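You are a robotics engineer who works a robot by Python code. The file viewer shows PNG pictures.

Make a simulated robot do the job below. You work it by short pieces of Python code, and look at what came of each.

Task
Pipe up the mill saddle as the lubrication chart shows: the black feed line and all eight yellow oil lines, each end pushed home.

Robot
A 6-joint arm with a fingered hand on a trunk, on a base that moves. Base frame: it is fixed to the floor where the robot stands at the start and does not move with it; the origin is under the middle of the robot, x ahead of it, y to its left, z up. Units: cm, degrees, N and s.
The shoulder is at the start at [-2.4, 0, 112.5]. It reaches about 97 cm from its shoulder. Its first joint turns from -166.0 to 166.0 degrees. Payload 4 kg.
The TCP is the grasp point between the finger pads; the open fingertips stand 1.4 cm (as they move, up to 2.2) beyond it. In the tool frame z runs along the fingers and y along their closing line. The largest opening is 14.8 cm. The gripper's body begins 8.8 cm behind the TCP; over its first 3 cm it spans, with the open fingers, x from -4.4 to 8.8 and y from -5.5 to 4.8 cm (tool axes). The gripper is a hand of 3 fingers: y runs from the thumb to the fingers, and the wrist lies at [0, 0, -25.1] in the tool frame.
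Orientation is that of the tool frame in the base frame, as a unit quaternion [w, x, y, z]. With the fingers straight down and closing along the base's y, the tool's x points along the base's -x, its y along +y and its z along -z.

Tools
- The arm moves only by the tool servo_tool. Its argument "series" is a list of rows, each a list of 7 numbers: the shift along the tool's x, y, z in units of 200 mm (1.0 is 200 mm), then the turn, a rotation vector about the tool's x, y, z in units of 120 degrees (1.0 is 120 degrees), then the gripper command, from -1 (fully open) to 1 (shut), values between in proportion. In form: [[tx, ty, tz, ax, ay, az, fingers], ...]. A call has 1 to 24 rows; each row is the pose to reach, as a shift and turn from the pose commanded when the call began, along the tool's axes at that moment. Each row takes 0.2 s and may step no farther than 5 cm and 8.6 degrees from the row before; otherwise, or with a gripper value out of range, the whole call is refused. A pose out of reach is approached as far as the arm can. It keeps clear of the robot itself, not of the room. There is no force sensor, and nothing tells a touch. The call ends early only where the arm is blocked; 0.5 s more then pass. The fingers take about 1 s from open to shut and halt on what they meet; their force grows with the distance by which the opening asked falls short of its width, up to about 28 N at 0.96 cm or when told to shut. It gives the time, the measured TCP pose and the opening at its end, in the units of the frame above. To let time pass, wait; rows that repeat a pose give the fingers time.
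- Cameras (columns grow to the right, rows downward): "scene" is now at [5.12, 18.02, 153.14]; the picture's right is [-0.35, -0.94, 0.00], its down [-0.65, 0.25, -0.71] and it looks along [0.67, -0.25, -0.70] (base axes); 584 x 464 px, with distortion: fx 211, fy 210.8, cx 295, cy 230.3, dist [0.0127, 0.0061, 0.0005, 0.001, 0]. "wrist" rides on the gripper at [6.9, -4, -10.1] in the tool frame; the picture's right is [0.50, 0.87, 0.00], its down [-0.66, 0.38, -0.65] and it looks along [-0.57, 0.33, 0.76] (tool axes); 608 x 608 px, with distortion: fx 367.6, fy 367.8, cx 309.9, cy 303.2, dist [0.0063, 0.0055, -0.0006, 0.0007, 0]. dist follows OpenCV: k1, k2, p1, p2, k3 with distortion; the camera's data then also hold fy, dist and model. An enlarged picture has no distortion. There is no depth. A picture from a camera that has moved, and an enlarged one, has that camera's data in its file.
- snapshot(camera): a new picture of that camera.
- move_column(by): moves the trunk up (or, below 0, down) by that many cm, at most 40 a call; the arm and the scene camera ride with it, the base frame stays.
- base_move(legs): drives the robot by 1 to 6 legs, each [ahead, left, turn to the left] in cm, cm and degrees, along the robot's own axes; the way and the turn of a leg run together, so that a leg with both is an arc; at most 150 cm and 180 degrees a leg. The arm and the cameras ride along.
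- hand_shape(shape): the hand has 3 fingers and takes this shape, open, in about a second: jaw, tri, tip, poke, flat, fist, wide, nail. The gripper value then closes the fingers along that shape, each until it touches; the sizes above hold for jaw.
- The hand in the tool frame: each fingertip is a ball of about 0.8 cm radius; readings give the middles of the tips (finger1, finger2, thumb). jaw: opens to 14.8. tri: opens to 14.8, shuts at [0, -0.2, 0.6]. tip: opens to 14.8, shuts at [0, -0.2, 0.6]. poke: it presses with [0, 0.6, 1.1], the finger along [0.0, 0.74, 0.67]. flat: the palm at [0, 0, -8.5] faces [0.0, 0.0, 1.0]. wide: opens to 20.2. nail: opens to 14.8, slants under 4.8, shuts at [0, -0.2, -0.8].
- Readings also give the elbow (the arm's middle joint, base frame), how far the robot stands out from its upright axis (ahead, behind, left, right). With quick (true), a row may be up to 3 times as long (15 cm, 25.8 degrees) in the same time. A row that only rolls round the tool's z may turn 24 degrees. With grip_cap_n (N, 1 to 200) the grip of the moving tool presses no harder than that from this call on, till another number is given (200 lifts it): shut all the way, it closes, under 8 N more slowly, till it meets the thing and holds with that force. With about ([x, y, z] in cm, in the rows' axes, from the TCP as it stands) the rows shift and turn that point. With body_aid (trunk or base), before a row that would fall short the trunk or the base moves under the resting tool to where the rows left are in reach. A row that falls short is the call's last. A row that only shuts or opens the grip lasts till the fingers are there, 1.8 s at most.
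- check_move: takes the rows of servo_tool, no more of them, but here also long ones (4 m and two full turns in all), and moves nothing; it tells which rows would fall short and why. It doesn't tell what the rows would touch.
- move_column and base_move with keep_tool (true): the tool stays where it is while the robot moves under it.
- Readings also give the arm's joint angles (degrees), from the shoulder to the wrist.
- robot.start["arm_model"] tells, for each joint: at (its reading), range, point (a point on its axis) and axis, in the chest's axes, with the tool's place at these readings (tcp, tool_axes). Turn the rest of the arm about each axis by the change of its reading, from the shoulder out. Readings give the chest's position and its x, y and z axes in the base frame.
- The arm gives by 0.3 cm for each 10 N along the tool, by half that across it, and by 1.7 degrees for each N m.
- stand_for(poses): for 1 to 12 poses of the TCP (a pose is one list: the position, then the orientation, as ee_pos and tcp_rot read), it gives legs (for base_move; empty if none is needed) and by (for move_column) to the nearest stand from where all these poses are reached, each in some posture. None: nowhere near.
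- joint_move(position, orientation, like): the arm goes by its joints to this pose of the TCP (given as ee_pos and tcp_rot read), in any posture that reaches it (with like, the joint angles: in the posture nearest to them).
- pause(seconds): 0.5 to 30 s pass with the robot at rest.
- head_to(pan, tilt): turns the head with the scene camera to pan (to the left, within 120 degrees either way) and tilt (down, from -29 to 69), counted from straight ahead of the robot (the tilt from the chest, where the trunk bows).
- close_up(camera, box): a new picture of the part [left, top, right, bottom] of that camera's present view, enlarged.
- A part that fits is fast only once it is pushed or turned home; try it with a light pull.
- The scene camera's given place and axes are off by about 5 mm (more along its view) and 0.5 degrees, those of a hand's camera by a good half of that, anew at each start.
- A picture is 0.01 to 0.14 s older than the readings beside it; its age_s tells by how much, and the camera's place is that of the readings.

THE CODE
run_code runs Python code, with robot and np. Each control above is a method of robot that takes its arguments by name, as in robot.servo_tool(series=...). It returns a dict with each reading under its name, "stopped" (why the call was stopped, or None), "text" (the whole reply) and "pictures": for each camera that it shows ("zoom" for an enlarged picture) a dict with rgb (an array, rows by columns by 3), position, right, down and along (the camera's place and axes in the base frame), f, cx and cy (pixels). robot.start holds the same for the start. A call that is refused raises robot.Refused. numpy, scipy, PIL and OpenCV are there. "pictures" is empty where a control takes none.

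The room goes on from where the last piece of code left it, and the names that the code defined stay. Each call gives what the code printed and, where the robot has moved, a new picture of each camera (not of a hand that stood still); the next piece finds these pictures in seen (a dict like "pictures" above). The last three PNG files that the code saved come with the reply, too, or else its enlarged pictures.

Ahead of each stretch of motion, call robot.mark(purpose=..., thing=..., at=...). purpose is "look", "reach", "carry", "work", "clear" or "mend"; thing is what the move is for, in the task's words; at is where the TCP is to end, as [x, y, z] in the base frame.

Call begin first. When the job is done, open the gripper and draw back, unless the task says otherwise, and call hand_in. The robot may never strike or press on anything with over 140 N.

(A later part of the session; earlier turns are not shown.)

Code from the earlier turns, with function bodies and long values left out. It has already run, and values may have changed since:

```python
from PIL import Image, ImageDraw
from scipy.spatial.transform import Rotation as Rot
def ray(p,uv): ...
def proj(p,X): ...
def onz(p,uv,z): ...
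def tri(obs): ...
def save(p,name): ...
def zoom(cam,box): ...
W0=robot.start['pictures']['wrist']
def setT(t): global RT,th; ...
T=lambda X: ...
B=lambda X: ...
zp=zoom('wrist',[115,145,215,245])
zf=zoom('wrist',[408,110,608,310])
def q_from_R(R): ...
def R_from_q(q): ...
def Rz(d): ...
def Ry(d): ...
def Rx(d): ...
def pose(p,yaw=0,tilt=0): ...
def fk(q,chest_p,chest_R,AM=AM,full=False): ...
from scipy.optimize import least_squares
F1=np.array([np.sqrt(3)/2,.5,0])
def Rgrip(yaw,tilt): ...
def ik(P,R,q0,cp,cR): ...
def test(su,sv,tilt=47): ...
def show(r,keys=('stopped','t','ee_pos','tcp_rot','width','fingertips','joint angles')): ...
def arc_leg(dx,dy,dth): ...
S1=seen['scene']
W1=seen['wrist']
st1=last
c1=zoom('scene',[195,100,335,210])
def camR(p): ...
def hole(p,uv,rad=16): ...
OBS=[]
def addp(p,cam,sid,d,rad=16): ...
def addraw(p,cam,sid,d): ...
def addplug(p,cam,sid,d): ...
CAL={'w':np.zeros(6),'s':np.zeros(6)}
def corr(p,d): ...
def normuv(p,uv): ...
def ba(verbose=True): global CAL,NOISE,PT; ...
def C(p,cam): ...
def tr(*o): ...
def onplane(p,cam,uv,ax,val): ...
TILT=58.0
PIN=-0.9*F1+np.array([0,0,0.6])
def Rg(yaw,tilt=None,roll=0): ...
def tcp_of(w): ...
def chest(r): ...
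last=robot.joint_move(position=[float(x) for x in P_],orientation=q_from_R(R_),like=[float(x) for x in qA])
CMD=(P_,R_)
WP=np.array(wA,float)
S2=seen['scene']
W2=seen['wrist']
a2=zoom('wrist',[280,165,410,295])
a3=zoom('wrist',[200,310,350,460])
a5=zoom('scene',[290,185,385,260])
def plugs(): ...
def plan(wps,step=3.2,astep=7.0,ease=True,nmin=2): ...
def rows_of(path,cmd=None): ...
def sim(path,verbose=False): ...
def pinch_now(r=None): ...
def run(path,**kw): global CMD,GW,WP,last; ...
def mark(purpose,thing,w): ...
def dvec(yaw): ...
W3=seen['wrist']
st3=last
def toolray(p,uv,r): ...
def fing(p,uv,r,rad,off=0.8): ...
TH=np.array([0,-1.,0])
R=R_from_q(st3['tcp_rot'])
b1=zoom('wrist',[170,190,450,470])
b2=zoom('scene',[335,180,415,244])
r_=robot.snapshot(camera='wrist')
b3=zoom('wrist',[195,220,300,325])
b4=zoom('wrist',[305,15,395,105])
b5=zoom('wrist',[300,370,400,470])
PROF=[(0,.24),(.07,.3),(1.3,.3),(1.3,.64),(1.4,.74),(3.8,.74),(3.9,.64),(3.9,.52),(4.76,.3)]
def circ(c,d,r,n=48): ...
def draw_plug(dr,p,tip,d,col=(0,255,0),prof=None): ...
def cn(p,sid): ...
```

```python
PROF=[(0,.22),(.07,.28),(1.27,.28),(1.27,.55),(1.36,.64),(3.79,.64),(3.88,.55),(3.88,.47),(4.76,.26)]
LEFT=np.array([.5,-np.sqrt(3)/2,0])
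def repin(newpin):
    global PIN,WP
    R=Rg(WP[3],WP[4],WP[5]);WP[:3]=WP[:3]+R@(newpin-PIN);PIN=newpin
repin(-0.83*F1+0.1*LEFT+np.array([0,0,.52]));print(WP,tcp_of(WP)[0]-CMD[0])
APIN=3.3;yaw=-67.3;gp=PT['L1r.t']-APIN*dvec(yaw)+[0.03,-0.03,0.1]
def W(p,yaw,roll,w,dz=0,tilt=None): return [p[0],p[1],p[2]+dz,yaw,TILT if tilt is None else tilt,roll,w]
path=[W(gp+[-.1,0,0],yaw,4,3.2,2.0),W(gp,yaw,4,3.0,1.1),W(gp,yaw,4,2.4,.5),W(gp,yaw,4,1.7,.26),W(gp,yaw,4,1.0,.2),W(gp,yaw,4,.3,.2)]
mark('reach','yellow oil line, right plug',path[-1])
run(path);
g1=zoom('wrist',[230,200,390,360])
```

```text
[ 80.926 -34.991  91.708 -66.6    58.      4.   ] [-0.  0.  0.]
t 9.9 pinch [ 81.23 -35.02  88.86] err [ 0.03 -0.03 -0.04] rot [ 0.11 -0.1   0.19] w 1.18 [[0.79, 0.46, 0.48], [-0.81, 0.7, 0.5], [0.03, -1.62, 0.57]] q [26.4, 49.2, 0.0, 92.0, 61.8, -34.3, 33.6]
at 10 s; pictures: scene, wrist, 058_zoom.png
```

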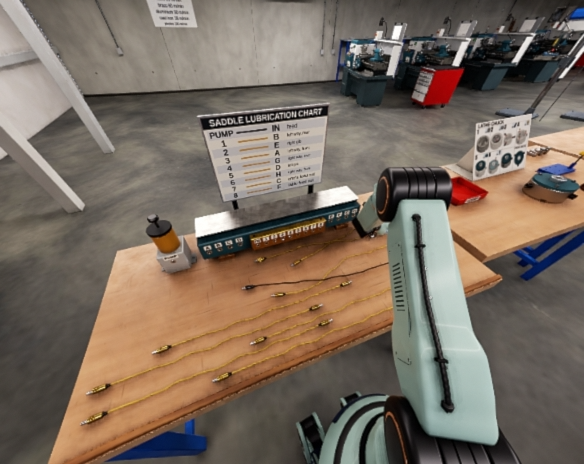

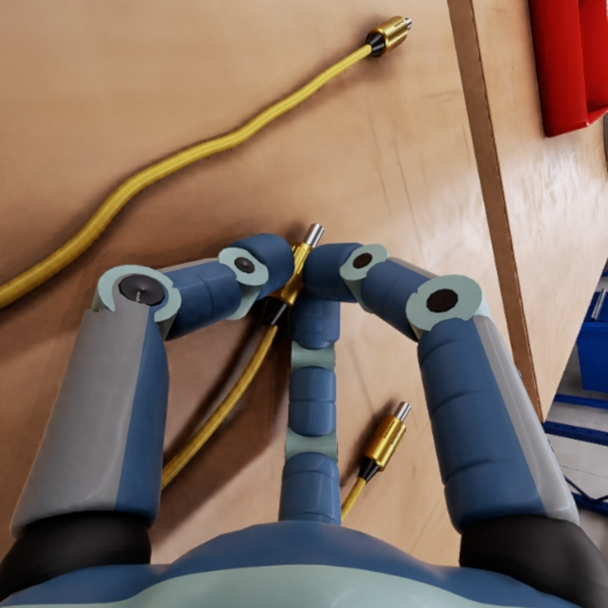

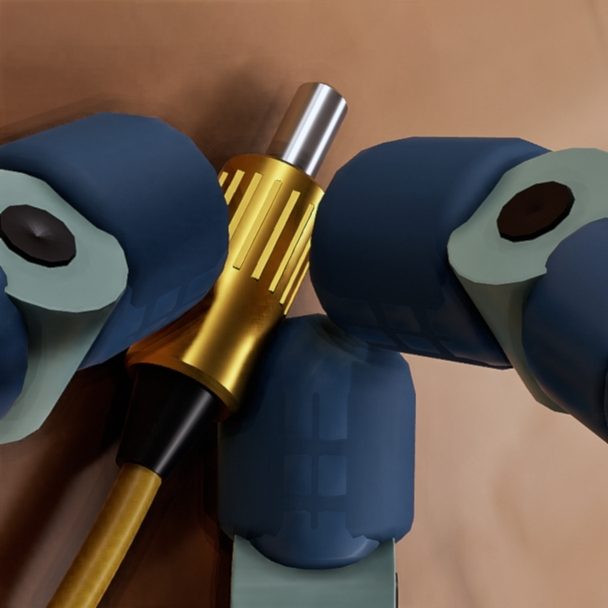

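```python
from scipy.ndimage import map_coordinates,gaussian_filter
RT_,RB_,SF,SR,SE,RBO,REN=.28,.64,1.27,3.88,4.76,.47,.26
def dirof(yaw,pit): 
    y,p=np.radians(yaw),np.radians(pit);return np.array([np.cos(y)*np.cos(p),np.sin(y)*np.cos(p),np.sin(p)])
def pproj(p,Xb):
    c=(B(np.atleast_2d(Xb))-p['position'])@camR(p);return c[:,:2]/c[:,2:]*p['f']+[p['cx'],p['cy']]
def model_curves(p,tip,d):
    """visible outline pieces of a plug: dict name -> 3D points"""
    o=T(p['position']);w=o-tip;wp=w-(w@d)*d;D=np.linalg.norm(wp);a=wp/D;b=np.cross(d,a)
    def ring(s,r,ang): ang=np.atleast_1d(ang);return tip-np.atleast_1d(s)[:,None]*d+np.atleast_1d(r)[:,None]*(np.cos(ang)[:,None]*a+np.sin(ang)[:,None]*b)
    out={}
    for sg,n in((1,'L'),(-1,'R')):
        out['tip'+n]=ring(np.linspace(.08,1.2,12),RT_,sg*np.arccos(RT_/D))
        out['body'+n]=ring(np.linspace(1.4,3.75,12),RB_,sg*np.arccos(RB_/D))
        out['boot'+n]=ring(np.linspace(SR,SE,6),np.linspace(RBO,REN,6),sg*np.arccos(.35/D))
    an=np.radians(np.linspace(-75,75,15))
    out['end']=ring(.06,RT_,an);out['front']=ring(SF+.08,RB_,an);out['rear']=ring(SR,RBO,an);out['cord']=ring(SE,REN,an)
    return out
def pdist(q,poly):
    a=poly[:-1];e=poly[1:]-a;t=((q-a)*e).sum(1)/(e*e).sum(1);tc=np.clip(t,0,1)
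    i=np.argmin(np.linalg.norm(a+tc[:,None]*e-q,axis=1));n=np.array([-e[i,1],e[i,0]])/np.linalg.norm(e[i]);return (q-a[i])@n
def fit_plug(views,x0,prior=None,sig=1.5):
    """views: [(corrected picture,{curve:[pixels]})]; x=[tip u,v,z,yaw,pitch]"""
    def f(x):
        r=[]
        for p,pts in views:
            cs=model_curves(p,x[:3],dirof(x[3],x[4]))
            for k,l in pts.items():
                poly=pproj(p,cs[k]);r+=[pdist(np.array(q,float),poly)/sig for q in l]
        return np.r_[r,prior(x) if prior else []]
    s=least_squares(f,np.array(x0,float),x_scale=[.1,.1,.1,2,2],loss='soft_l1',f_scale=1.5)
    return s.x,np.sqrt(np.diag(np.linalg.pinv(s.jac.T@s.jac))),s.fun
def overlay(p,x,name,pts=None,extra=None):
    im=Image.fromarray(np.asarray(p['rgb']));dr=ImageDraw.Draw(im)
    if x is not None:
        for k,c in model_curves(p,np.array(x[:3]),dirof(x[3],x[4])).items(): dr.line([tuple(a) for a in pproj(p,c)],fill=(0,255,0),width=1)
    for l in (pts or {}).values():
        for q in l: dr.ellipse([q[0]-1.5,q[1]-1.5,q[0]+1.5,q[1]+1.5],fill=(255,0,0))
    for c in extra or []: dr.line([tuple(a) for a in pproj(p,c)],fill=(0,255,255),width=1)
    im.save(name)
def auto_edges(p,x,rng_=8,keys=None,minG=5):
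    img=gaussian_filter(np.asarray(p['rgb']).astype(float),(0.8,0.8,0));pts={}
    blue=((img[...,2]>img[...,0]+14)&(img[...,2]>1.45*img[...,0])&(img[...,2]>img[...,1]+6))|((img[...,1]>img[...,0]+10)&(img[...,1]>=img[...,2]-3)&(img[...,0]>45))
    for k,c in model_curves(p,np.array(x[:3]),dirof(x[3],x[4])).items():
        if keys and k not in keys: continue
        uv=pproj(p,c);tg=np.gradient(uv,axis=0);tg/=np.linalg.norm(tg,axis=1)[:,None];l=[]
        for q,t in zip(uv,tg):
            n=np.array([-t[1],t[0]]);s=np.arange(-rng_,rng_+.1,.5)
            P=q+s[:,None,None]*n+np.arange(-2,3)[None,:,None]*t
            if P.min()<1 or P[...,0].max()>img.shape[1]-2 or P[...,1].max()>img.shape[0]-2: continue
            if blue[P[...,1].round().astype(int),P[...,0].round().astype(int)].mean()>.6: continue
            pr=np.stack([map_coordinates(img[...,ch],[P[...,1],P[...,0]],order=1).mean(1) for ch in range(3)],1)
            g=np.linalg.norm(np.gradient(pr,.5,axis=0),axis=1);gw=np.sqrt(g)*np.exp(-.5*(s/(rng_*.9))**2);i=np.argmax(gw)
            if g[i]>minG and 0<i<len(s)-1: l.append(q+s[i]*n)
        if l: pts[k]=l
    return pts
x0=np.r_[PT['L1r.t'],-67.3,0]
pg=C(g1,'w');overlay(pg,x0,'o1.png')
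print({k:pproj(pg,c)[[0,-1]].round(0).tolist() for k,c in model_curves(pg,x0[:3],dirof(*x0[3:])).items()})
```

```text
{'tipL': [[377.0, 156.0], [331.0, 227.0]], 'bodyL': [[351.0, 258.0], [244.0, 429.0]], 'bootL': [[222.0, 431.0], [158.0, 490.0]], 'tipR': [[335.0, 127.0], [287.0, 198.0]], 'bodyR': [[250.0, 190.0], [134.0, 357.0]], 'bootR': [[141.0, 378.0], [112.0, 460.0]], 'end': [[338.0, 123.0], [379.0, 151.0]], 'front': [[258.0, 182.0], [356.0, 248.0]], 'rear': [[145.0, 374.0], [224.0, 426.0]], 'cord': [[114.0, 459.0], [159.0, 488.0]]}
at 10 s; pictures: o1.png
```

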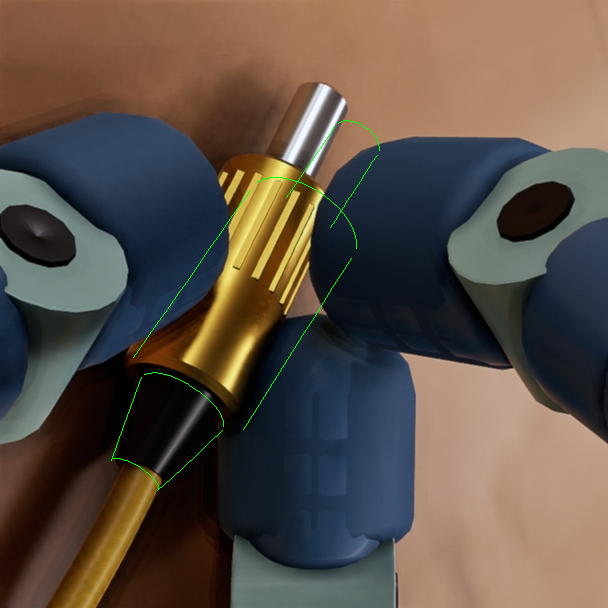

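```python
pts={'tipR':[(297,91),(283,122),(270,150)],'tipL':[(346,109),(332,143),(317,175)],'end':[(305,83),(322,83),(340,93)],'front':[(232,158),(258,154),(290,163),(315,181)],'rear':[(142,366),(165,366),(195,379),(218,398)],'cord':[(122,464),(140,465),(160,476)],'bodyL':[(262,355),(245,390)]}
x,sd,res=fit_plug([(pg,pts)],x0);print(x,sd,res.round(1))
pts2=auto_edges(pg,x,6);x2,sd,res=fit_plug([(pg,pts2)],x);print(x2,sd,np.abs(res).mean())
overlay(pg,x2,'o1.png',pts2)
def tips_b(r=None):
    r=r or last;return T(np.array(r['ee_pos'])+np.array(r['fingertips'])@R_from_q(r['tcp_rot']).T)
def inhand_report(x):
    d=dirof(x[3],x[4]);l=np.cross([0,0,1.],d);l/=np.linalg.norm(l);up=np.cross(d,l)
    for n,t in zip(('f1','f2','th'),tips_b()): print(n,'s,left,up',np.array([(x[:3]-t)@d,(t-x[:3])@l,(t-x[:3])@up]).round(2))
inhand_report(x2);print(tips_b())
```

```text
[ 82.974 -37.901  88.413 -59.732   0.134] [0.012 0.073 0.062 0.576 0.905] [ 1.2  0.  -0.9  1.  -0.7 -1.3 -0.4 -0.2 -0.4  1.8  0.9 -0.2  0.2  0.3 -2.  -2.4 -2.7  6.   2.3  0.   2.   2.1]
[ 82.985 -37.905  88.378 -59.677  -0.133] [0.006 0.039 0.035 0.304 0.437] 1.2656090508225928
f1 s,left,up [ 2.52 -0.39  1.96]
f2 s,left,up [ 3.29 -1.22  0.81]
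th s,left,up [3.14 1.23 0.58]
[[ 81.378 -35.926  90.348]
 [ 80.269 -35.683  89.195]
 [ 82.462 -34.572  88.968]]
at 10 s; pictures: o1.png
```

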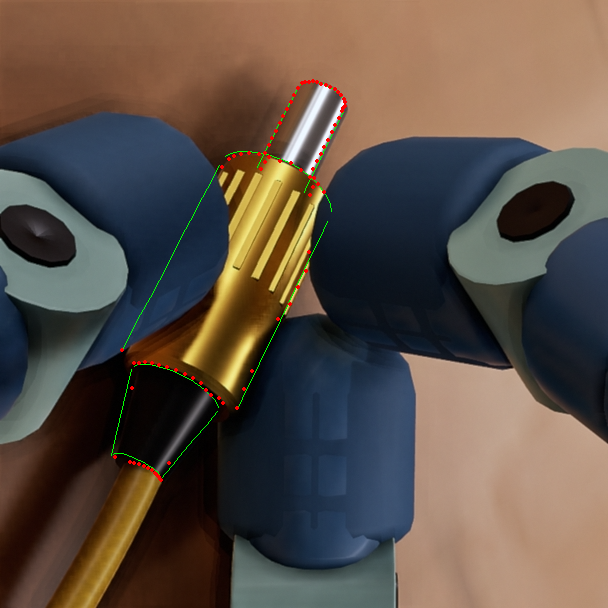

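```python
data=[]
for p,n,sid in((b3,'L1r',3),(b4,'L2r',3),(b5,'L3r',3),(a2,'L1r',2),(a3,'L3r',2),(zp,'L7r',0),(zp,'L5r',0)):
    t,b=PT[n+'.t'],PT[n+'.b'];x=np.r_[t,np.degrees(np.arctan2(*(t-b)[[1,0]])),0];pc=cn(p,sid)
    pr=lambda x:[(x[2]-88.6)/.005,x[4]/.1]
    for it in range(2):
        e=auto_edges(pc,x,8 if it==0 else 5);x,sd,res=fit_plug([(pc,e)],x,pr)
    data.append((pc,e,x));print(n,x,np.abs(res).mean())
def fdim(y):
    global RT_,RB_,SF,SR,SE,RBO,REN
    RT_,RB_,SF,SR,SE,RBO,REN=y[:7];r=[]
    for i,(pc,e,x) in enumerate(data):
        xx=y[7+3*i:10+3*i];cs=model_curves(pc,np.r_[xx[:2],88.6],dirof(xx[2],0))
        for k,l in e.items():
            poly=pproj(pc,cs[k]);r+=[pdist(np.array(q),poly) for q in l]
    return np.array(r)
s=least_squares(fdim,np.r_[RT_,RB_,SF,SR,SE,RBO,REN,np.ravel([d[2][[0,1,3]] for d in data])],loss='soft_l1',f_scale=1.0,x_scale='jac',max_nfev=15)
fdim(s.x);print(s.x[:7],np.abs(s.fun).mean())
xx=s.x[7:10];overlay(data[0][0],np.r_[xx[:2],88.6,xx[2],0],'o2.png',data[0][1])
for it in range(2):
    pts2=auto_edges(pg,x2,5);x2,sd,res=fit_plug([(pg,pts2)],x2)
print(x2,sd,np.abs(res).mean());inhand_report(x2);overlay(pg,x2,'o1.png',pts2)
```

```text
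L1r [ 82.462 -37.987  88.603 -67.115   0.   ] 1.068765151229954
L2r [ 90.56  -49.835  88.597 -75.349   0.142] 0.9260085939147187
L3r [ 72.082 -40.119  88.601 -81.514   0.054] 0.7778399871016503
L1r [ 82.401 -37.857  88.6   -67.05    0.005] 0.9508402292705904
L3r [ 72.025 -39.968  88.6   -81.494  -0.   ] 0.9633002082362991
L7r [ 51.62    5.771  88.6   -90.825   0.001] 0.4879640880618339
L5r [ 56.996   6.397  88.6   -90.939  -0.009] 0.46585355146638646
[0.283 0.63  1.27  3.867 4.77  0.469 0.247] 1.135220267848183
[ 82.98  -37.965  88.313 -59.298   0.428] [0.006 0.035 0.03  0.279 0.409] 0.9774276073879883
f1 s,left,up [ 2.56 -0.34  2.05]
f2 s,left,up [ 3.34 -1.17  0.91]
th s,left,up [3.18 1.29 0.68]
at 10 s; pictures: o2.png, o1.png
```

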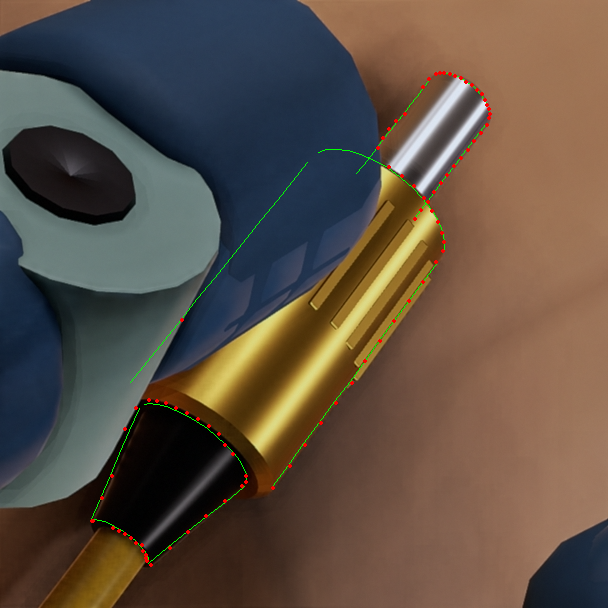

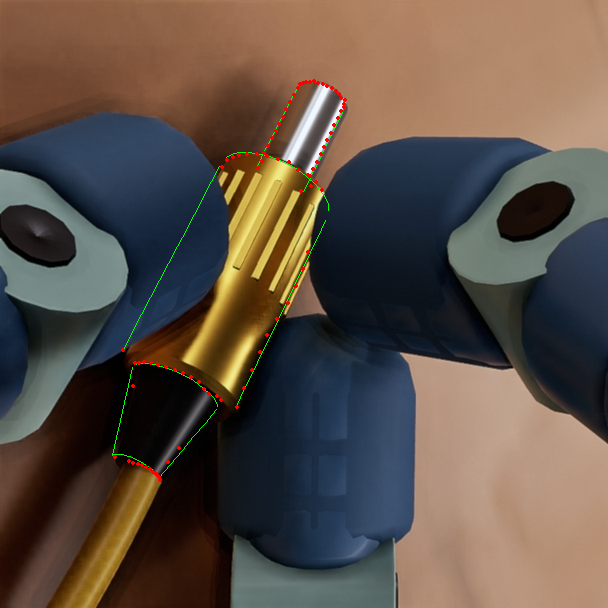

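```python
tip=np.array([82.98,-37.93,88.5]);yaw=-62.5
gp=tip-3.3*dvec(-59.4);gp[2]=88.48
path=[W(WP,WP[3],4,2.2,0.0),W(gp,yaw,4,2.3,.3),W(gp,yaw,4,1.8,.12),W(gp,yaw,4,1.1,.0),W(gp,yaw,4,.3,0)]
mark('mend','yellow oil line, right plug',path[-1])
run(path);
g1=zoom('wrist',[230,200,390,360]);pg=C(g1,'w')
x=np.r_[tip,-59.4,0]
for rg in (20,10,5,5):
    e=auto_edges(pg,x,rg);x,sd,res=fit_plug([(pg,e)],x,(lambda x:[(x[2]-88.45)/.05,x[4]/.5]) if rg>5 else None)
print(x,sd,np.abs(res).mean());inhand_report(x);overlay(pg,x,'o1.png',e);print(tips_b())
```

```text
t 12.3 pinch [ 81.4  -35.11  88.56] err [ 0.1  -0.02  0.08] rot [-0.17 -0.12 -0.1 ] w 1.31 [[0.51, 0.02, 0.21], [-0.28, 0.93, 0.32], [-0.02, -1.08, 0.41]] q [27.8, 48.8, 0.0, 93.9, 51.6, -32.6, 39.6]
[ 83.087 -37.532  88.87  -58.414  -0.851] [0.007 0.067 0.058 0.463 0.6  ] 1.2817564719714343
f1 s,left,up [ 2.55 -0.15  0.91]
f2 s,left,up [ 2.66 -1.31  0.57]
th s,left,up [ 2.84  0.63 -0.01]
[[ 81.629 -35.451  89.819]
 [ 80.585 -35.962  89.484]
 [ 82.132 -34.783  88.907]]
at 12 s; pictures: scene, wrist, o1.png
```

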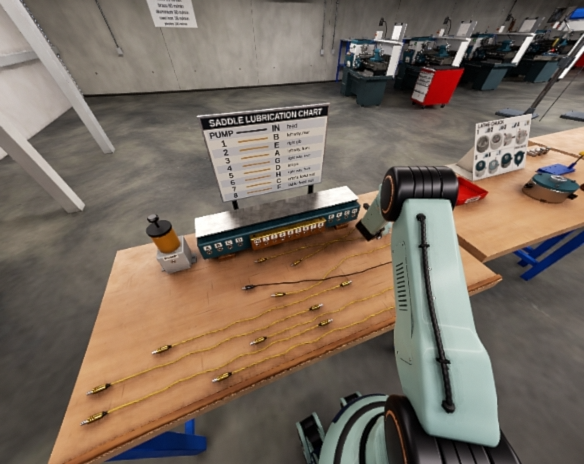

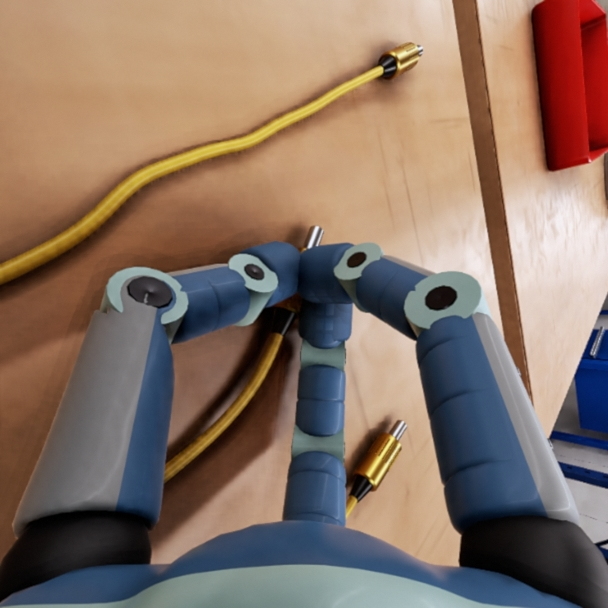

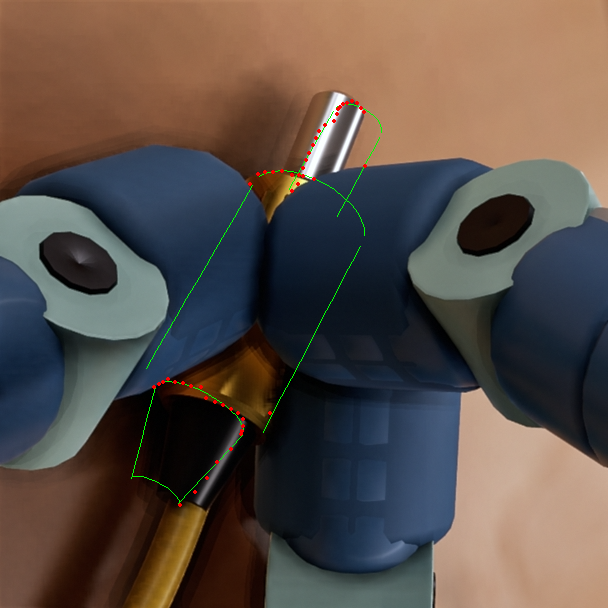

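```python
W5=seen['wrist'];st5=last
for s_,w in((robot.start,W0),(st1,W1),(st3,W3),(st5,W5)):
    R=R_from_q(s_['tcp_rot']);print(R.T@(w['position']-np.array(s_['ee_pos'])),np.degrees(Rot.from_matrix((R.T@camR(w))@(R_from_q(robot.start['tcp_rot']).T@camR(W0)).T).as_rotvec()), T(fk(s_['joint angles'],*chest(s_))[0]-s_['ee_pos']))
pts={'tipR':[(310,99),(297,135),(285,168)],'tipL':[(364,116),(353,143),(344,167)],'end':[(322,92),(340,92),(357,102)],'front':[(252,177),(272,169),(300,175)],'rear':[(165,394),(190,395),(220,407),(245,430)],'cord':[(170,502),(190,504),(205,509)],'bootL':[(232,460),(215,495)]}
x5,sd,res=fit_plug([(pg,pts)],np.r_[tip,-62,0]);print(x5,sd,res.round(1))
for it in range(2):
    e=auto_edges(pg,x5,5);x5,sd,res=fit_plug([(pg,e)],x5)
print(x5,sd);inhand_report(x5);overlay(pg,x5,'o1.png',e)
k1=zoom('wrist',[350,20,450,120]);k2=zoom('wrist',[330,410,430,510])
for p,n,yw in((k1,'L2r',-75.3),(k2,'L3r',-81.5)):
    pc=C(p,'w');x=np.r_[PT[n+'.t'],yw,0]
    for rg in(20,10,5):
        e=auto_edges(pc,x,rg);x,sd,res=fit_plug([(pc,e)],x,lambda x:[(x[2]-88.6)/(.01 if rg>5 else 5),x[4]/.05])
    print(n,x,sd);overlay(pc,x,n+'.png',e)
```

```text
[  7.073  -4.054 -10.326] [ 0. -0. -0.] [-0.083  0.08  -0.016]
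[  7.06   -3.984 -10.375] [0.034 0.022 0.141] [0.001 0.05  0.115]
[  6.93   -3.592 -10.268] [0.043 0.213 0.12 ] [-0.019  0.052  0.035]
[  6.991  -3.931 -10.386] [0.059 0.106 0.036] [-0.021  0.144  0.047]
[ 83.302 -37.48   88.714 -51.589  -0.63 ] [0.01  0.07  0.059 0.635 0.893] [ 2.1  0.6 -0.7  0.  -0.  -0.5  0.5 -0.3 -0.1  3.  -0.4 -0.1 -2.2 -1.1  0.1  3.4  4.8 -0.  -5.3  2.3 -2.6]
[ 83.301 -37.671  88.509 -50.183   0.542] [0.005 0.039 0.034 0.36  0.491]
f1 s,left,up [2.76 0.14 1.34]
f2 s,left,up [ 3.04 -0.99  1.  ]
th s,left,up [2.96 0.95 0.43]
L2r [ 90.554 -49.775  88.593 -74.871  -0.007] [0.027 0.093 0.046 0.099 0.05 ]
L3r [ 71.979 -40.111  88.516 -82.357   0.003] [0.035 0.035 0.033 0.208 0.05 ]
at 13 s; pictures: o1.png, L2r.png, L3r.png
```

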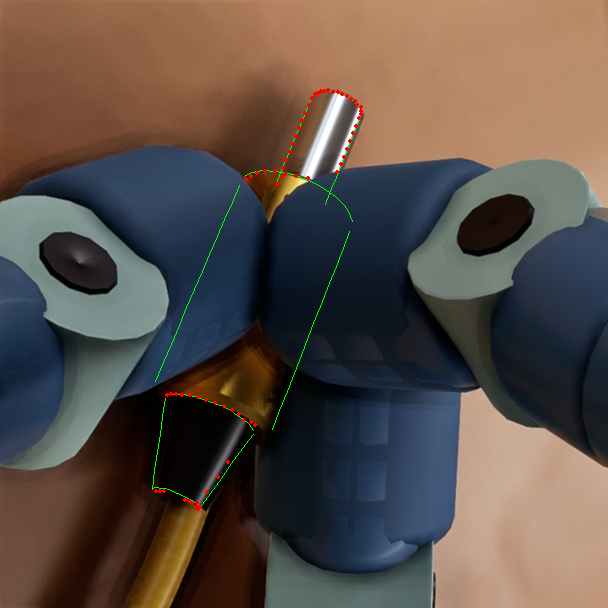

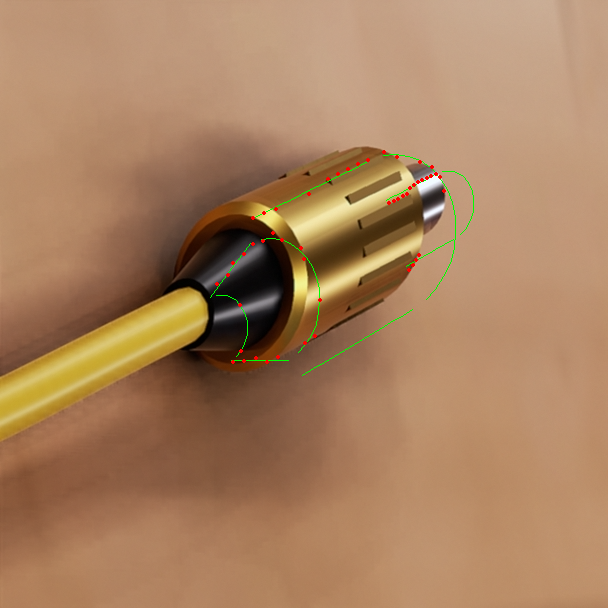

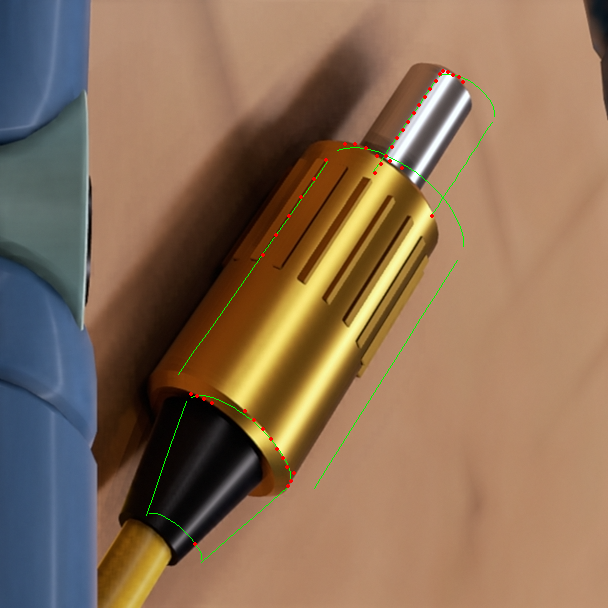

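```python
st2={'ee_pos':[61.27,-43.94,104.18],'tcp_rot':[0.32,0.857,-0.173,0.364],'joint angles':[28.4,13.6,0,132.4,2.1,-30.6,63.3],'chest position':[22.08,1.11,112.94],'chest axes':[[0.925,-0.3561,-0.1322],[0.3593,0.9332,0.0],[0.1233,-0.0475,0.9912]]}
S5=seen['scene']
for p in (S1,c1,S2,a5,b2,S5): print(p['position'],p['right'],p['along'])
for p in (W3,b1,b3,W5,g1,k1): print(p['position'],p['right'],p['along'])
for s_,w in((robot.start,W0),(st1,W1),(st2,W2),(st3,W3),(st5,W5)):
    R=R_from_q(s_['tcp_rot']);Pf,Rf=fk(s_['joint angles'],*chest(s_));print(R.T@(w['position']-np.array(s_['ee_pos'])),Rf.T@(w['position']-Pf),np.degrees(Rot.from_matrix(Rf@R.T).as_rotvec()),s_['chest position'])
```

```text
[ 38.41  14.09 153.13] [-0.665 -0.747  0.   ] [ 0.533 -0.475 -0.7  ]
[ 38.41  14.09 153.13] [-0.665 -0.747  0.   ] [ 0.533 -0.475 -0.7  ]
[ 38.36  14.11 153.14] [-0.666 -0.746  0.   ] [ 0.533 -0.475 -0.7  ]
[ 38.36  14.11 153.14] [-0.666 -0.746  0.   ] [ 0.533 -0.475 -0.7  ]
[ 38.36  14.11 153.14] [-0.666 -0.746  0.   ] [ 0.533 -0.475 -0.7  ]
[ 38.36  14.18 153.13] [-0.665 -0.746  0.   ] [ 0.533 -0.476 -0.7  ]
[ 68.52 -54.86 101.88] [-0.526 -0.48   0.702] [-0.5   -0.494 -0.712]
[ 68.52 -54.86 101.88] [-0.526 -0.48   0.702] [-0.5   -0.494 -0.712]
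[ 68.52 -54.86 101.88] [-0.526 -0.48   0.702] [-0.5   -0.494 -0.712]
[ 68.71 -54.63  98.94] [-0.494 -0.516  0.699] [-0.462 -0.526 -0.715]
[ 68.68 -54.65  98.94] [-0.495 -0.516  0.699] [-0.462 -0.525 -0.715]
[ 68.71 -54.63  98.9 ] [-0.494 -0.517  0.699] [-0.462 -0.525 -0.715]
[  7.073  -4.054 -10.326] [  7.024  -4.145 -10.347] [ 0.033 -0.023  0.057] [-5.34, 0.04, 112.92]
[  7.06   -3.984 -10.375] [  7.043  -4.027 -10.274] [ 0.01  -0.102 -0.01 ] [22.11, 1.1, 112.95]
[  6.932  -3.809 -10.314] [  6.965  -3.657 -10.284] [ 0.015 -0.095 -0.082] [22.08, 1.11, 112.94]
[  6.93   -3.592 -10.268] [  6.925  -3.618 -10.194] [ 0.097 -0.064  0.133] [22.08, 1.12, 112.94]
[  6.991  -3.931 -10.386] [  6.977  -3.871 -10.26 ] [0.14  0.091 0.034] [22.06, 1.13, 112.94]
at 13 s; pictures: none, as the robot has not moved
```

```python
ZP=88.6
def measure(pc,tpx,bpx,z=None,name=None,x=None):
    z=z or ZP
    if x is None:
        t=T(onz(pc,tpx,z));b=T(onz(pc,bpx,z));x=np.r_[t,np.degrees(np.arctan2(*(t-b)[[1,0]])),0]
    for rg,sz in((7,.05),(4,2),(3,2)):
        e=auto_edges(pc,x,rg);x,sd,res=fit_plug([(pc,e)],x,lambda x:[(x[2]-z)/sz,x[4]/.1])
    if name: overlay(pc,x,name,e)
    d=dirof(x[3],x[4]);return x,pproj(pc,[x[:3],x[:3]-SE*d]),np.abs(res).mean()
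OBS=[o for o in OBS if not(o[3]=='w' and o[4] in(2,3) and '.' in o[0])]
for p,n,sid,t,b in((a2,'L1r',2,(247,321),(106,348)),(a2,'L2r',2,(550,166),(461,145)),(a3,'L3r',2,(540,100),(415,112)),(a3,'Kr',2,(252,518),(70,511)),(b3,'L1r',3,(466,98),(120,541)),(b4,'L2r',3,(411,217),(135,381)),(k1,'L2r',5,(425,197),(190,311)),(k2,'L3r',5,(443,88),(146,541))):
    x,px,m=measure(C(p,'w'),t,b,name=f'm{n}{sid}.png');print(n,sid,x,px.round(1).tolist(),m);addplug(p,'w',sid,{n:(px[0],px[1])})
addplug(b5,'w',3,{'L3r':(pproj(data[2][0],data[2][2][:3])[0],None)})
print('--- as given');G=ba()
for k,v in NOISE.items(): print(k,v)
OBS_given=list(OBS)
ST={0:robot.start,1:st1,2:st2,3:st3,5:st5}
MR=R_from_q(robot.start['tcp_rot']).T@camR(W0);MP=np.array([7.0,-4.0,-10.3])
def fromtool(p,s_,usecamrot=True):
    Pf,Rf=fk(s_['joint angles'],*chest(s_));P=.6*np.array(s_['ee_pos'])+.4*Pf;R=camR(p)@MR.T
    q=dict(p);q['position']=P+R@MP;return q
OBS=[(n,fromtool(p,ST[s]) if c=='w' else p,uv,c,s) for n,p,uv,c,s in OBS_given]
print('--- from tool');G=ba()
for k,v in NOISE.items(): print(k,v)
```

```text
L1r 2 [ 82.444 -37.866  88.671 -67.049   0.007] [[245.4, 322.4], [99.5, 347.3]] 0.5078468944984929
L2r 2 [ 90.726 -50.157  88.4   -76.322   0.012] [[547.1, 166.5], [454.3, 143.9]] 0.44782754006524433
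L3r 2 [ 72.062 -40.105  88.551 -81.949   0.012] [[537.9, 101.8], [411.3, 110.9]] 0.5677362752463713
Kr 2 [ 62.227 -32.025  88.545 -97.795  -0.015] [[249.4, 518.6], [68.0, 510.9]] 0.4054730139778044
L1r 3 [ 82.434 -37.926  88.605 -67.074  -0.075] [[463.4, 95.1], [118.5, 543.0]] 0.6045496192394568
L2r 3 [ 90.554 -49.916  88.496 -75.39    0.071] [[407.2, 219.6], [134.8, 379.7]] 0.5708280028793183
L2r 5 [ 90.692 -49.622  88.398 -75.646  -0.021] [[418.0, 198.8], [184.1, 313.3]] 0.5222580293414832
L3r 5 [ 72.329 -39.791  88.543 -80.959   0.041] [[443.7, 83.2], [144.3, 544.3]] 0.6586460891201947
--- as given
w [-0.066 -0.414 -0.284 -0.163 -0.083 -0.234] [0.109 0.113 0.189 0.102 0.102 0.118]
s [0.503 0.112 0.102 0.075 0.442 0.051] [0.161 0.145 0.236 0.092 0.107 0.126]
g [88.527 93.586  0.009] [0.211 0.213 0.003]
rms px 0.5092724676518591
outliers []
('s', 0) [ 0.009 -0.011  0.005 -0.009  0.019  0.005]
('s', 1) [-0.002  0.013 -0.004  0.01  -0.013 -0.005]
('w', 0) [ 0.022 -0.024  0.026  0.027  0.028  0.017]
('w', 1) [-0.022  0.025 -0.006 -0.041 -0.024 -0.007]
('w', 2) [-0.061  0.017 -0.018 -0.02  -0.029 -0.042]
('w', 3) [-0.04  -0.054 -0.034  0.029 -0.02  -0.027]
('w', 5) [ 0.183  0.017  0.024 -0.003  0.043  0.052]
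--- from tool
w [-0.034 -0.42  -0.153 -0.167 -0.092 -0.215] [0.106 0.11  0.181 0.102 0.1   0.116]
s [0.309 0.165 0.168 0.077 0.465 0.07 ] [0.158 0.144 0.23  0.092 0.105 0.124]
g [88.348 93.421  0.009] [0.201 0.203 0.003]
rms px 0.5052010247519061
outliers []
('s', 0) [ 0.01  -0.013  0.009 -0.007  0.021  0.006]
('s', 1) [-0.005  0.015 -0.008  0.008 -0.015 -0.005]
('w', 0) [ 0.003 -0.028  0.01   0.028  0.002  0.014]
('w', 1) [-0.001  0.033 -0.005 -0.045 -0.008 -0.004]
('w', 2) [-0.052  0.009 -0.018 -0.012 -0.02  -0.041]
('w', 3) [ 0.034 -0.014  0.047 -0.005  0.01  -0.02 ]
('w', 5) [ 0.011 -0.013 -0.036  0.026  0.011  0.043]
at 13 s; pictures: mL2r3.png, mL2r5.png, mL3r5.png
```

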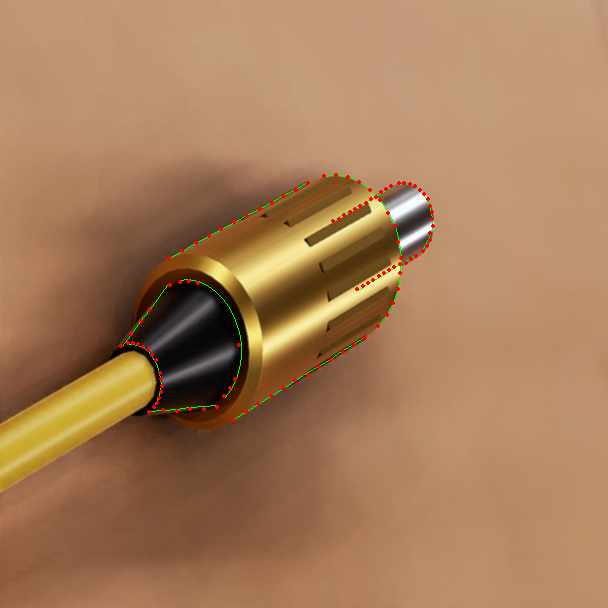

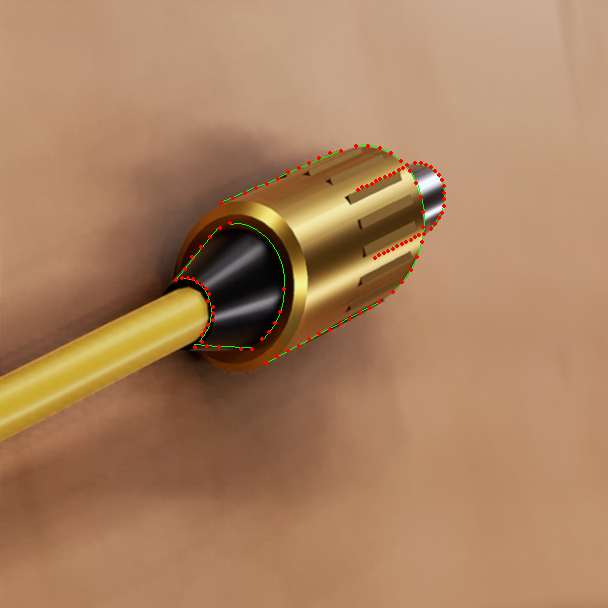

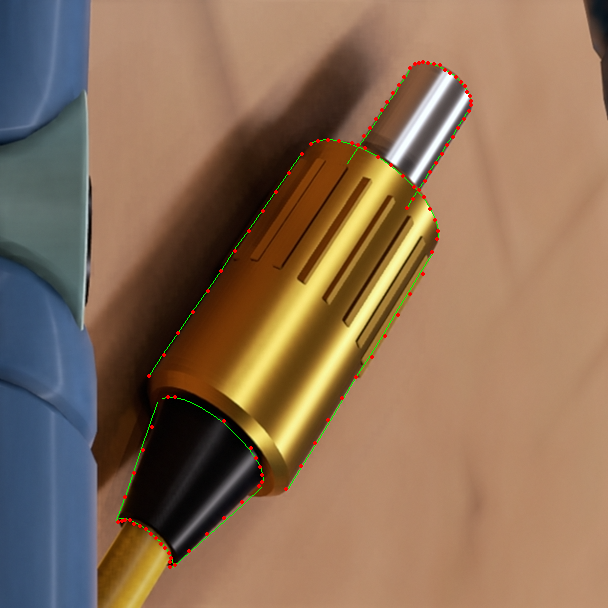

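```python
def wz(box):
    return C(fromtool(zoom('wrist',box),last),'w')
ZP=G[0];ZPORT=G[1]
pg=C(fromtool(g1,st5),'w')
x5,_,m=measure(pg,None,None,x=x5+np.r_[pg['position']@RT-C(g1,'w')['position']@RT,0,0]);print(x5,m);inhand_report(x5)
```

```text
[ 83.306 -37.653  88.46  -51.543   0.061] 0.6026902019577942
f1 s,left,up [2.77 0.06 1.36]
f2 s,left,up [ 3.02 -1.08  1.03]
th s,left,up [2.98 0.87 0.45]
at 13 s; pictures: none, as the robot has not moved
```

```python
tip=x5[:3].copy();pyaw=x5[3];yaw=pyaw-4
gp=tip-3.25*dvec(pyaw);gp[2]=88.55
path=[W(WP,WP[3],4,2.6,0.3),W(gp,yaw,4,2.7,.4),W(gp,yaw,4,2.2,.2),W(gp,yaw,4,1.7,.05),W(gp,yaw,4,1.0,0)]
mark('mend','yellow oil line, right plug',path[-1])
run(path);
def inhand(x,box=(230,200,390,360),name='o1.png',free=True,rgs=(14,8,4,3)):
    pg=wz(box);x=np.array(x,float);x0=x.copy()
    for rg in rgs:
        e=auto_edges(pg,x,rg);x,sd,res=fit_plug([(pg,e)],x,(lambda y:[(y[2]-x0[2])/.05,(y[4]-x0[4])/1.]) if rg>5 else None)
    print('plug',x,'sd',sd,'res',round(np.abs(res).mean(),2));inhand_report(x);overlay(pg,x,name,e);return x,pg
x,pg=inhand(np.r_[tip[:2],ZP,pyaw,0]);print(tips_b())
```

```text
t 14.2 pinch [ 81.35 -34.9   88.71] err [0.07 0.21 0.16] rot [-0.24  0.04 -0.01] w 1.84 [[0.3, -0.12, -0.21], [-0.26, 0.89, 0.08], [-0.01, -1.04, 0.23]] q [30.2, 47.8, 0.0, 96.7, 35.4, -31.1, 49.2]
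plug [ 83.436 -37.687  88.411 -47.485   2.683] sd [0.011 0.066 0.057 0.582 0.721] res 0.8
f1 s,left,up [3.45 0.43 1.73]
f2 s,left,up [ 3.37 -0.74  1.51]
th s,left,up [3.4  1.12 0.92]
[[ 81.365 -34.797  89.977]
 [ 80.568 -35.655  89.764]
 [ 81.934 -34.394  89.171]]
at 14 s; pictures: scene, wrist, o1.png
```

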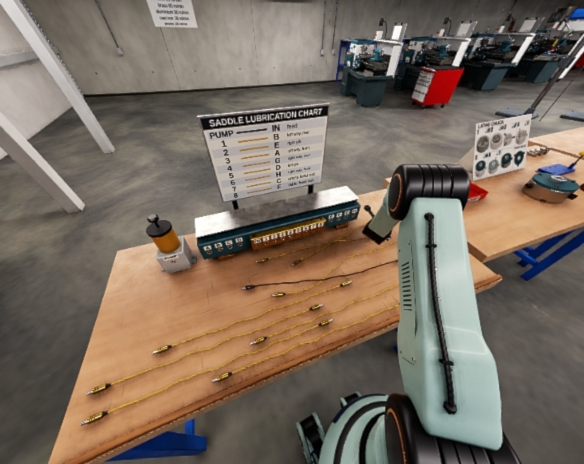

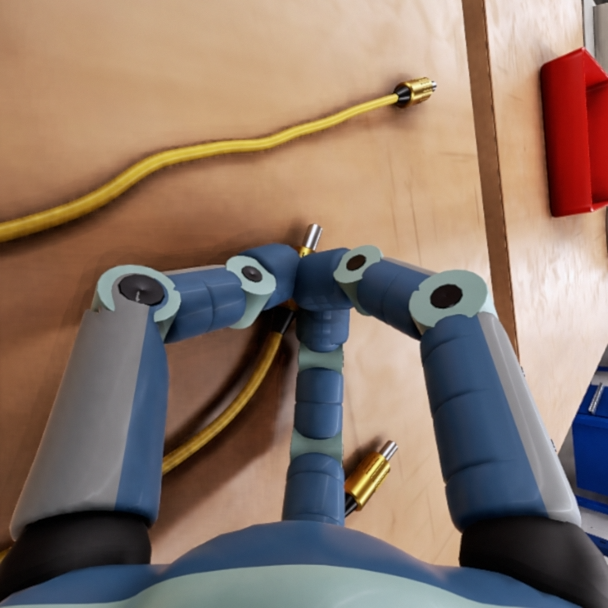

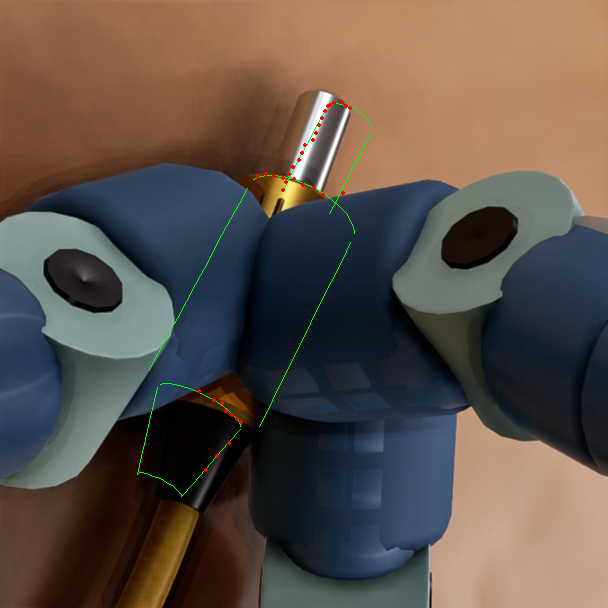

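```python
path=[W(WP,WP[3],4,2.6,0.3),W(WP,WP[3],4,2.6,0.6)]
run(path);print(last['text'])
pg=wz((230,200,390,360));overlay(pg,None,'o1.png');print(tips_b())
```

```text
t 15.1 pinch [ 81.41 -35.13  89.32] err [ 0.13 -0.02  0.17] rot [-0.14  0.04  0.03] w 2.62 [[1.61, 0.99, 0.58], [-1.68, 1.07, 0.55], [0.03, -1.99, 0.54]] q [30.3, 47.0, 0.0, 97.0, 35.8, -30.5, 48.7]
t: 15.1
ee_pos: [63.25, -62.01, 90.29]
tcp_rot: [0.371, 0.796, -0.36, 0.314]
width: 2.62
shape: jaw
fingertips: [[1.61, 0.99, 0.58], [-1.68, 1.07, 0.55], [0.03, -1.99, 0.54]]
joint angles: [30.3, 47.0, 0.0, 97.0, 35.8, -30.5, 48.7]
elbow: [46.17, -24.17, 131.6]
joints allow a turn about the tool's z of: [120.0, -220.0]
trunk travel left (down, up): [-27.5, 4.2]
robot x, y, heading: [27.05, -0.75, -21.0]
stands out: [58.9, 27.8, 35.7, 46.5]
chest position: [22.09, 1.11, 112.94]
chest axes: [[0.925, -0.3561, -0.1323], [0.3593, 0.9332, 0.0], [0.1234, -0.0475, 0.9912]]
head pan, tilt: [-20.7, 44.4]
[[ 82.    -36.533  91.581]
 [ 79.868 -36.166  89.101]
 [ 82.732 -34.156  89.302]]
at 15 s; pictures: scene, wrist, o1.png
```

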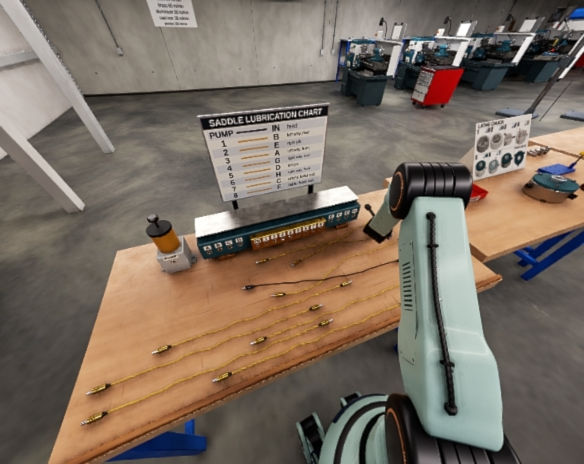

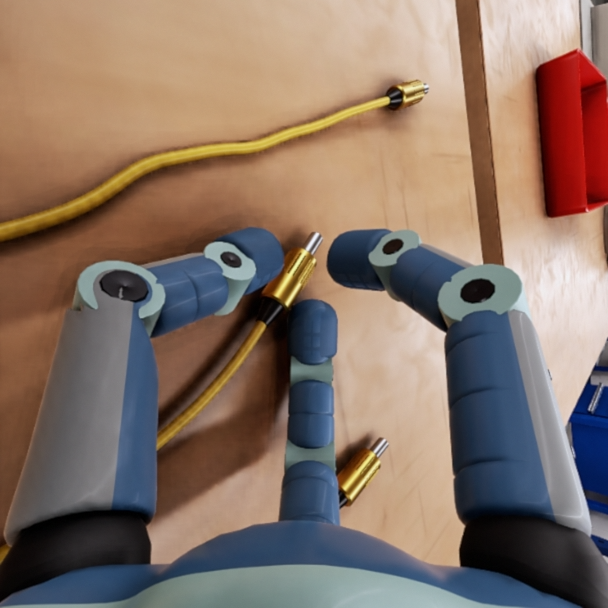

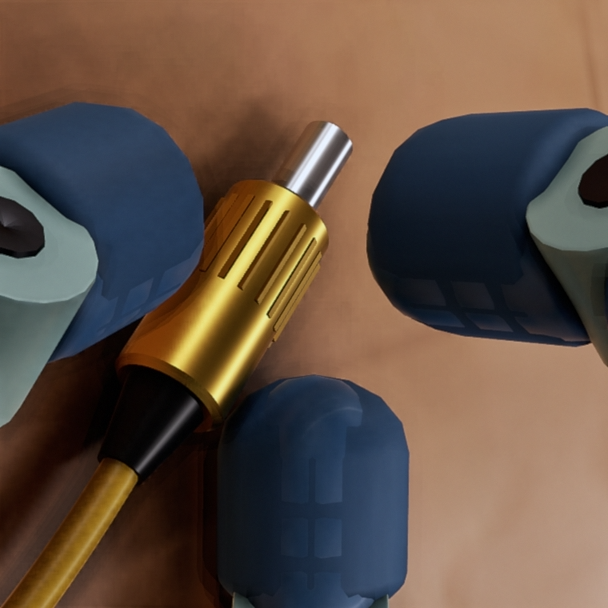

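```python
x,px,m=measure(pg,(332,138),(120,470));print(x,m);inhand_report(x)
def ballring(p,c,r):
    o=T(p['position']);d=c-o;d/=np.linalg.norm(d);return circ(c,d,r)
overlay(pg,x,'o1.png',extra=[ballring(pg,c,r) for c in tips_b() for r in(.8,1.0)])
st6=last;W6=fromtool(seen['wrist'],last)
pw=C(W6,'w');im=Image.fromarray(pw['rgb']);
print('f1',[fing(W6,uv,st6,F1,.85) for uv in[(393,246),(477,290)]]);print('th',[fing(W6,uv,st6,TH,.85) for uv in[(231,260),(123,287)]])
po=C(fromtool(zf,robot.start),'w');overlay(po,None,'o2.png',extra=[ballring(po,c,r) for c in tips_b(robot.start)[:1] for r in(.8,1.0)])
po=C(fromtool(a3,st2),'w');s2=dict(st2,fingertips=robot.start['fingertips']);overlay(po,None,'o3.png',extra=[ballring(po,c,r) for c in tips_b(s2)[1:2] for r in(.8,1.0)])
```

```text
[ 83.305 -38.019  88.443 -53.763   0.004] 0.4542377209891572
f1 s,left,up [ 1.97 -0.17  3.14]
f2 s,left,up [ 3.53 -1.68  0.66]
th s,left,up [3.45 1.82 0.86]
f1 [array([ 3.35, -0.59]), array([ 4.85, -3.64])]
th [array([ 3.22, -1.26]), array([ 5.31, -3.85])]
at 15 s; pictures: o1.png, o2.png, o3.png
```

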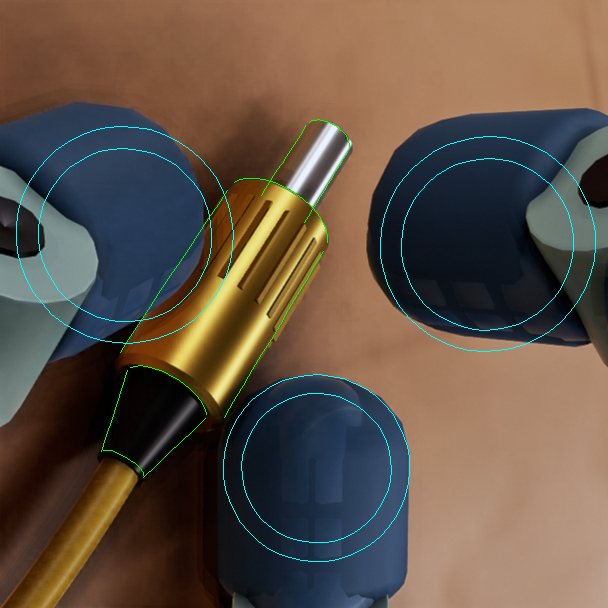

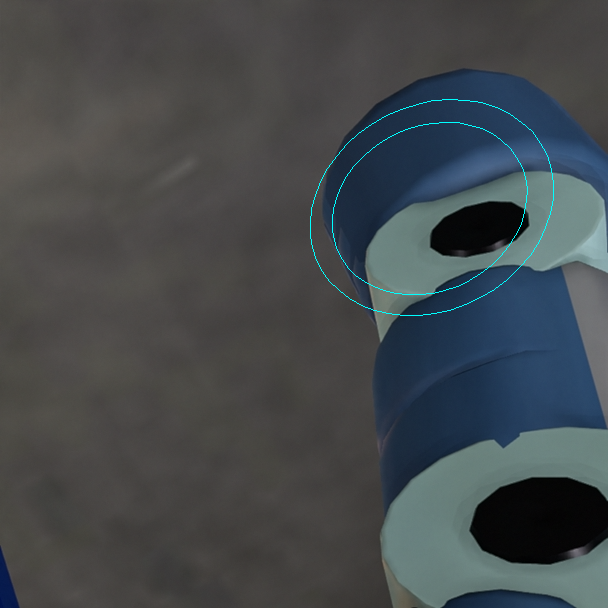

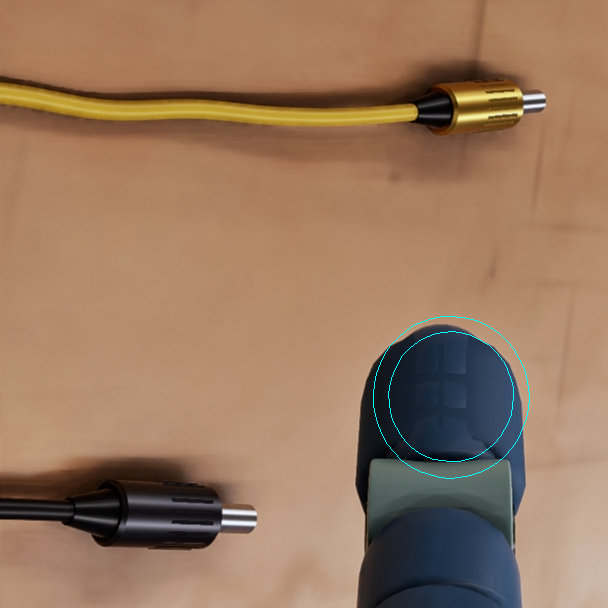

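```python
repin(-0.885*F1+np.array([0,0,.55]))
tip=x[:3].copy();pyaw=x[3];yaw=pyaw-2
gp=tip-3.25*dvec(pyaw)+[-.08,0.0,0];gp[2]=88.72
path=[W(gp,yaw,1,2.6,.15),W(gp,yaw,1,2.6,0.02),W(gp,yaw,1,1.6,0)]
run(path,grip_cap_n=6);
x,pg=inhand(x);print(tips_b())
```

```text
t 16.5 pinch [ 81.28 -35.48  88.78] err [-0.03 -0.08  0.06] rot [ 0.19 -0.21  0.03] w 1.77 [[0.91, 0.49, 0.32], [-1.03, 0.67, 0.42], [-0.02, -1.47, 0.36]] q [29.9, 48.0, 0.0, 95.6, 39.6, -30.5, 43.3]
plug [ 83.256 -38.171  88.31  -53.413   2.884] sd [0.005 0.04  0.033 0.306 0.405] res 0.49
f1 s,left,up [ 2.4  -0.03  2.34]
f2 s,left,up [ 3.28 -1.09  0.96]
th s,left,up [3.34 1.27 0.88]
[[ 81.732 -36.166  90.526]
 [ 80.4   -36.155  89.101]
 [ 82.264 -34.698  89.02 ]]
at 17 s; pictures: scene, wrist, o1.png
```

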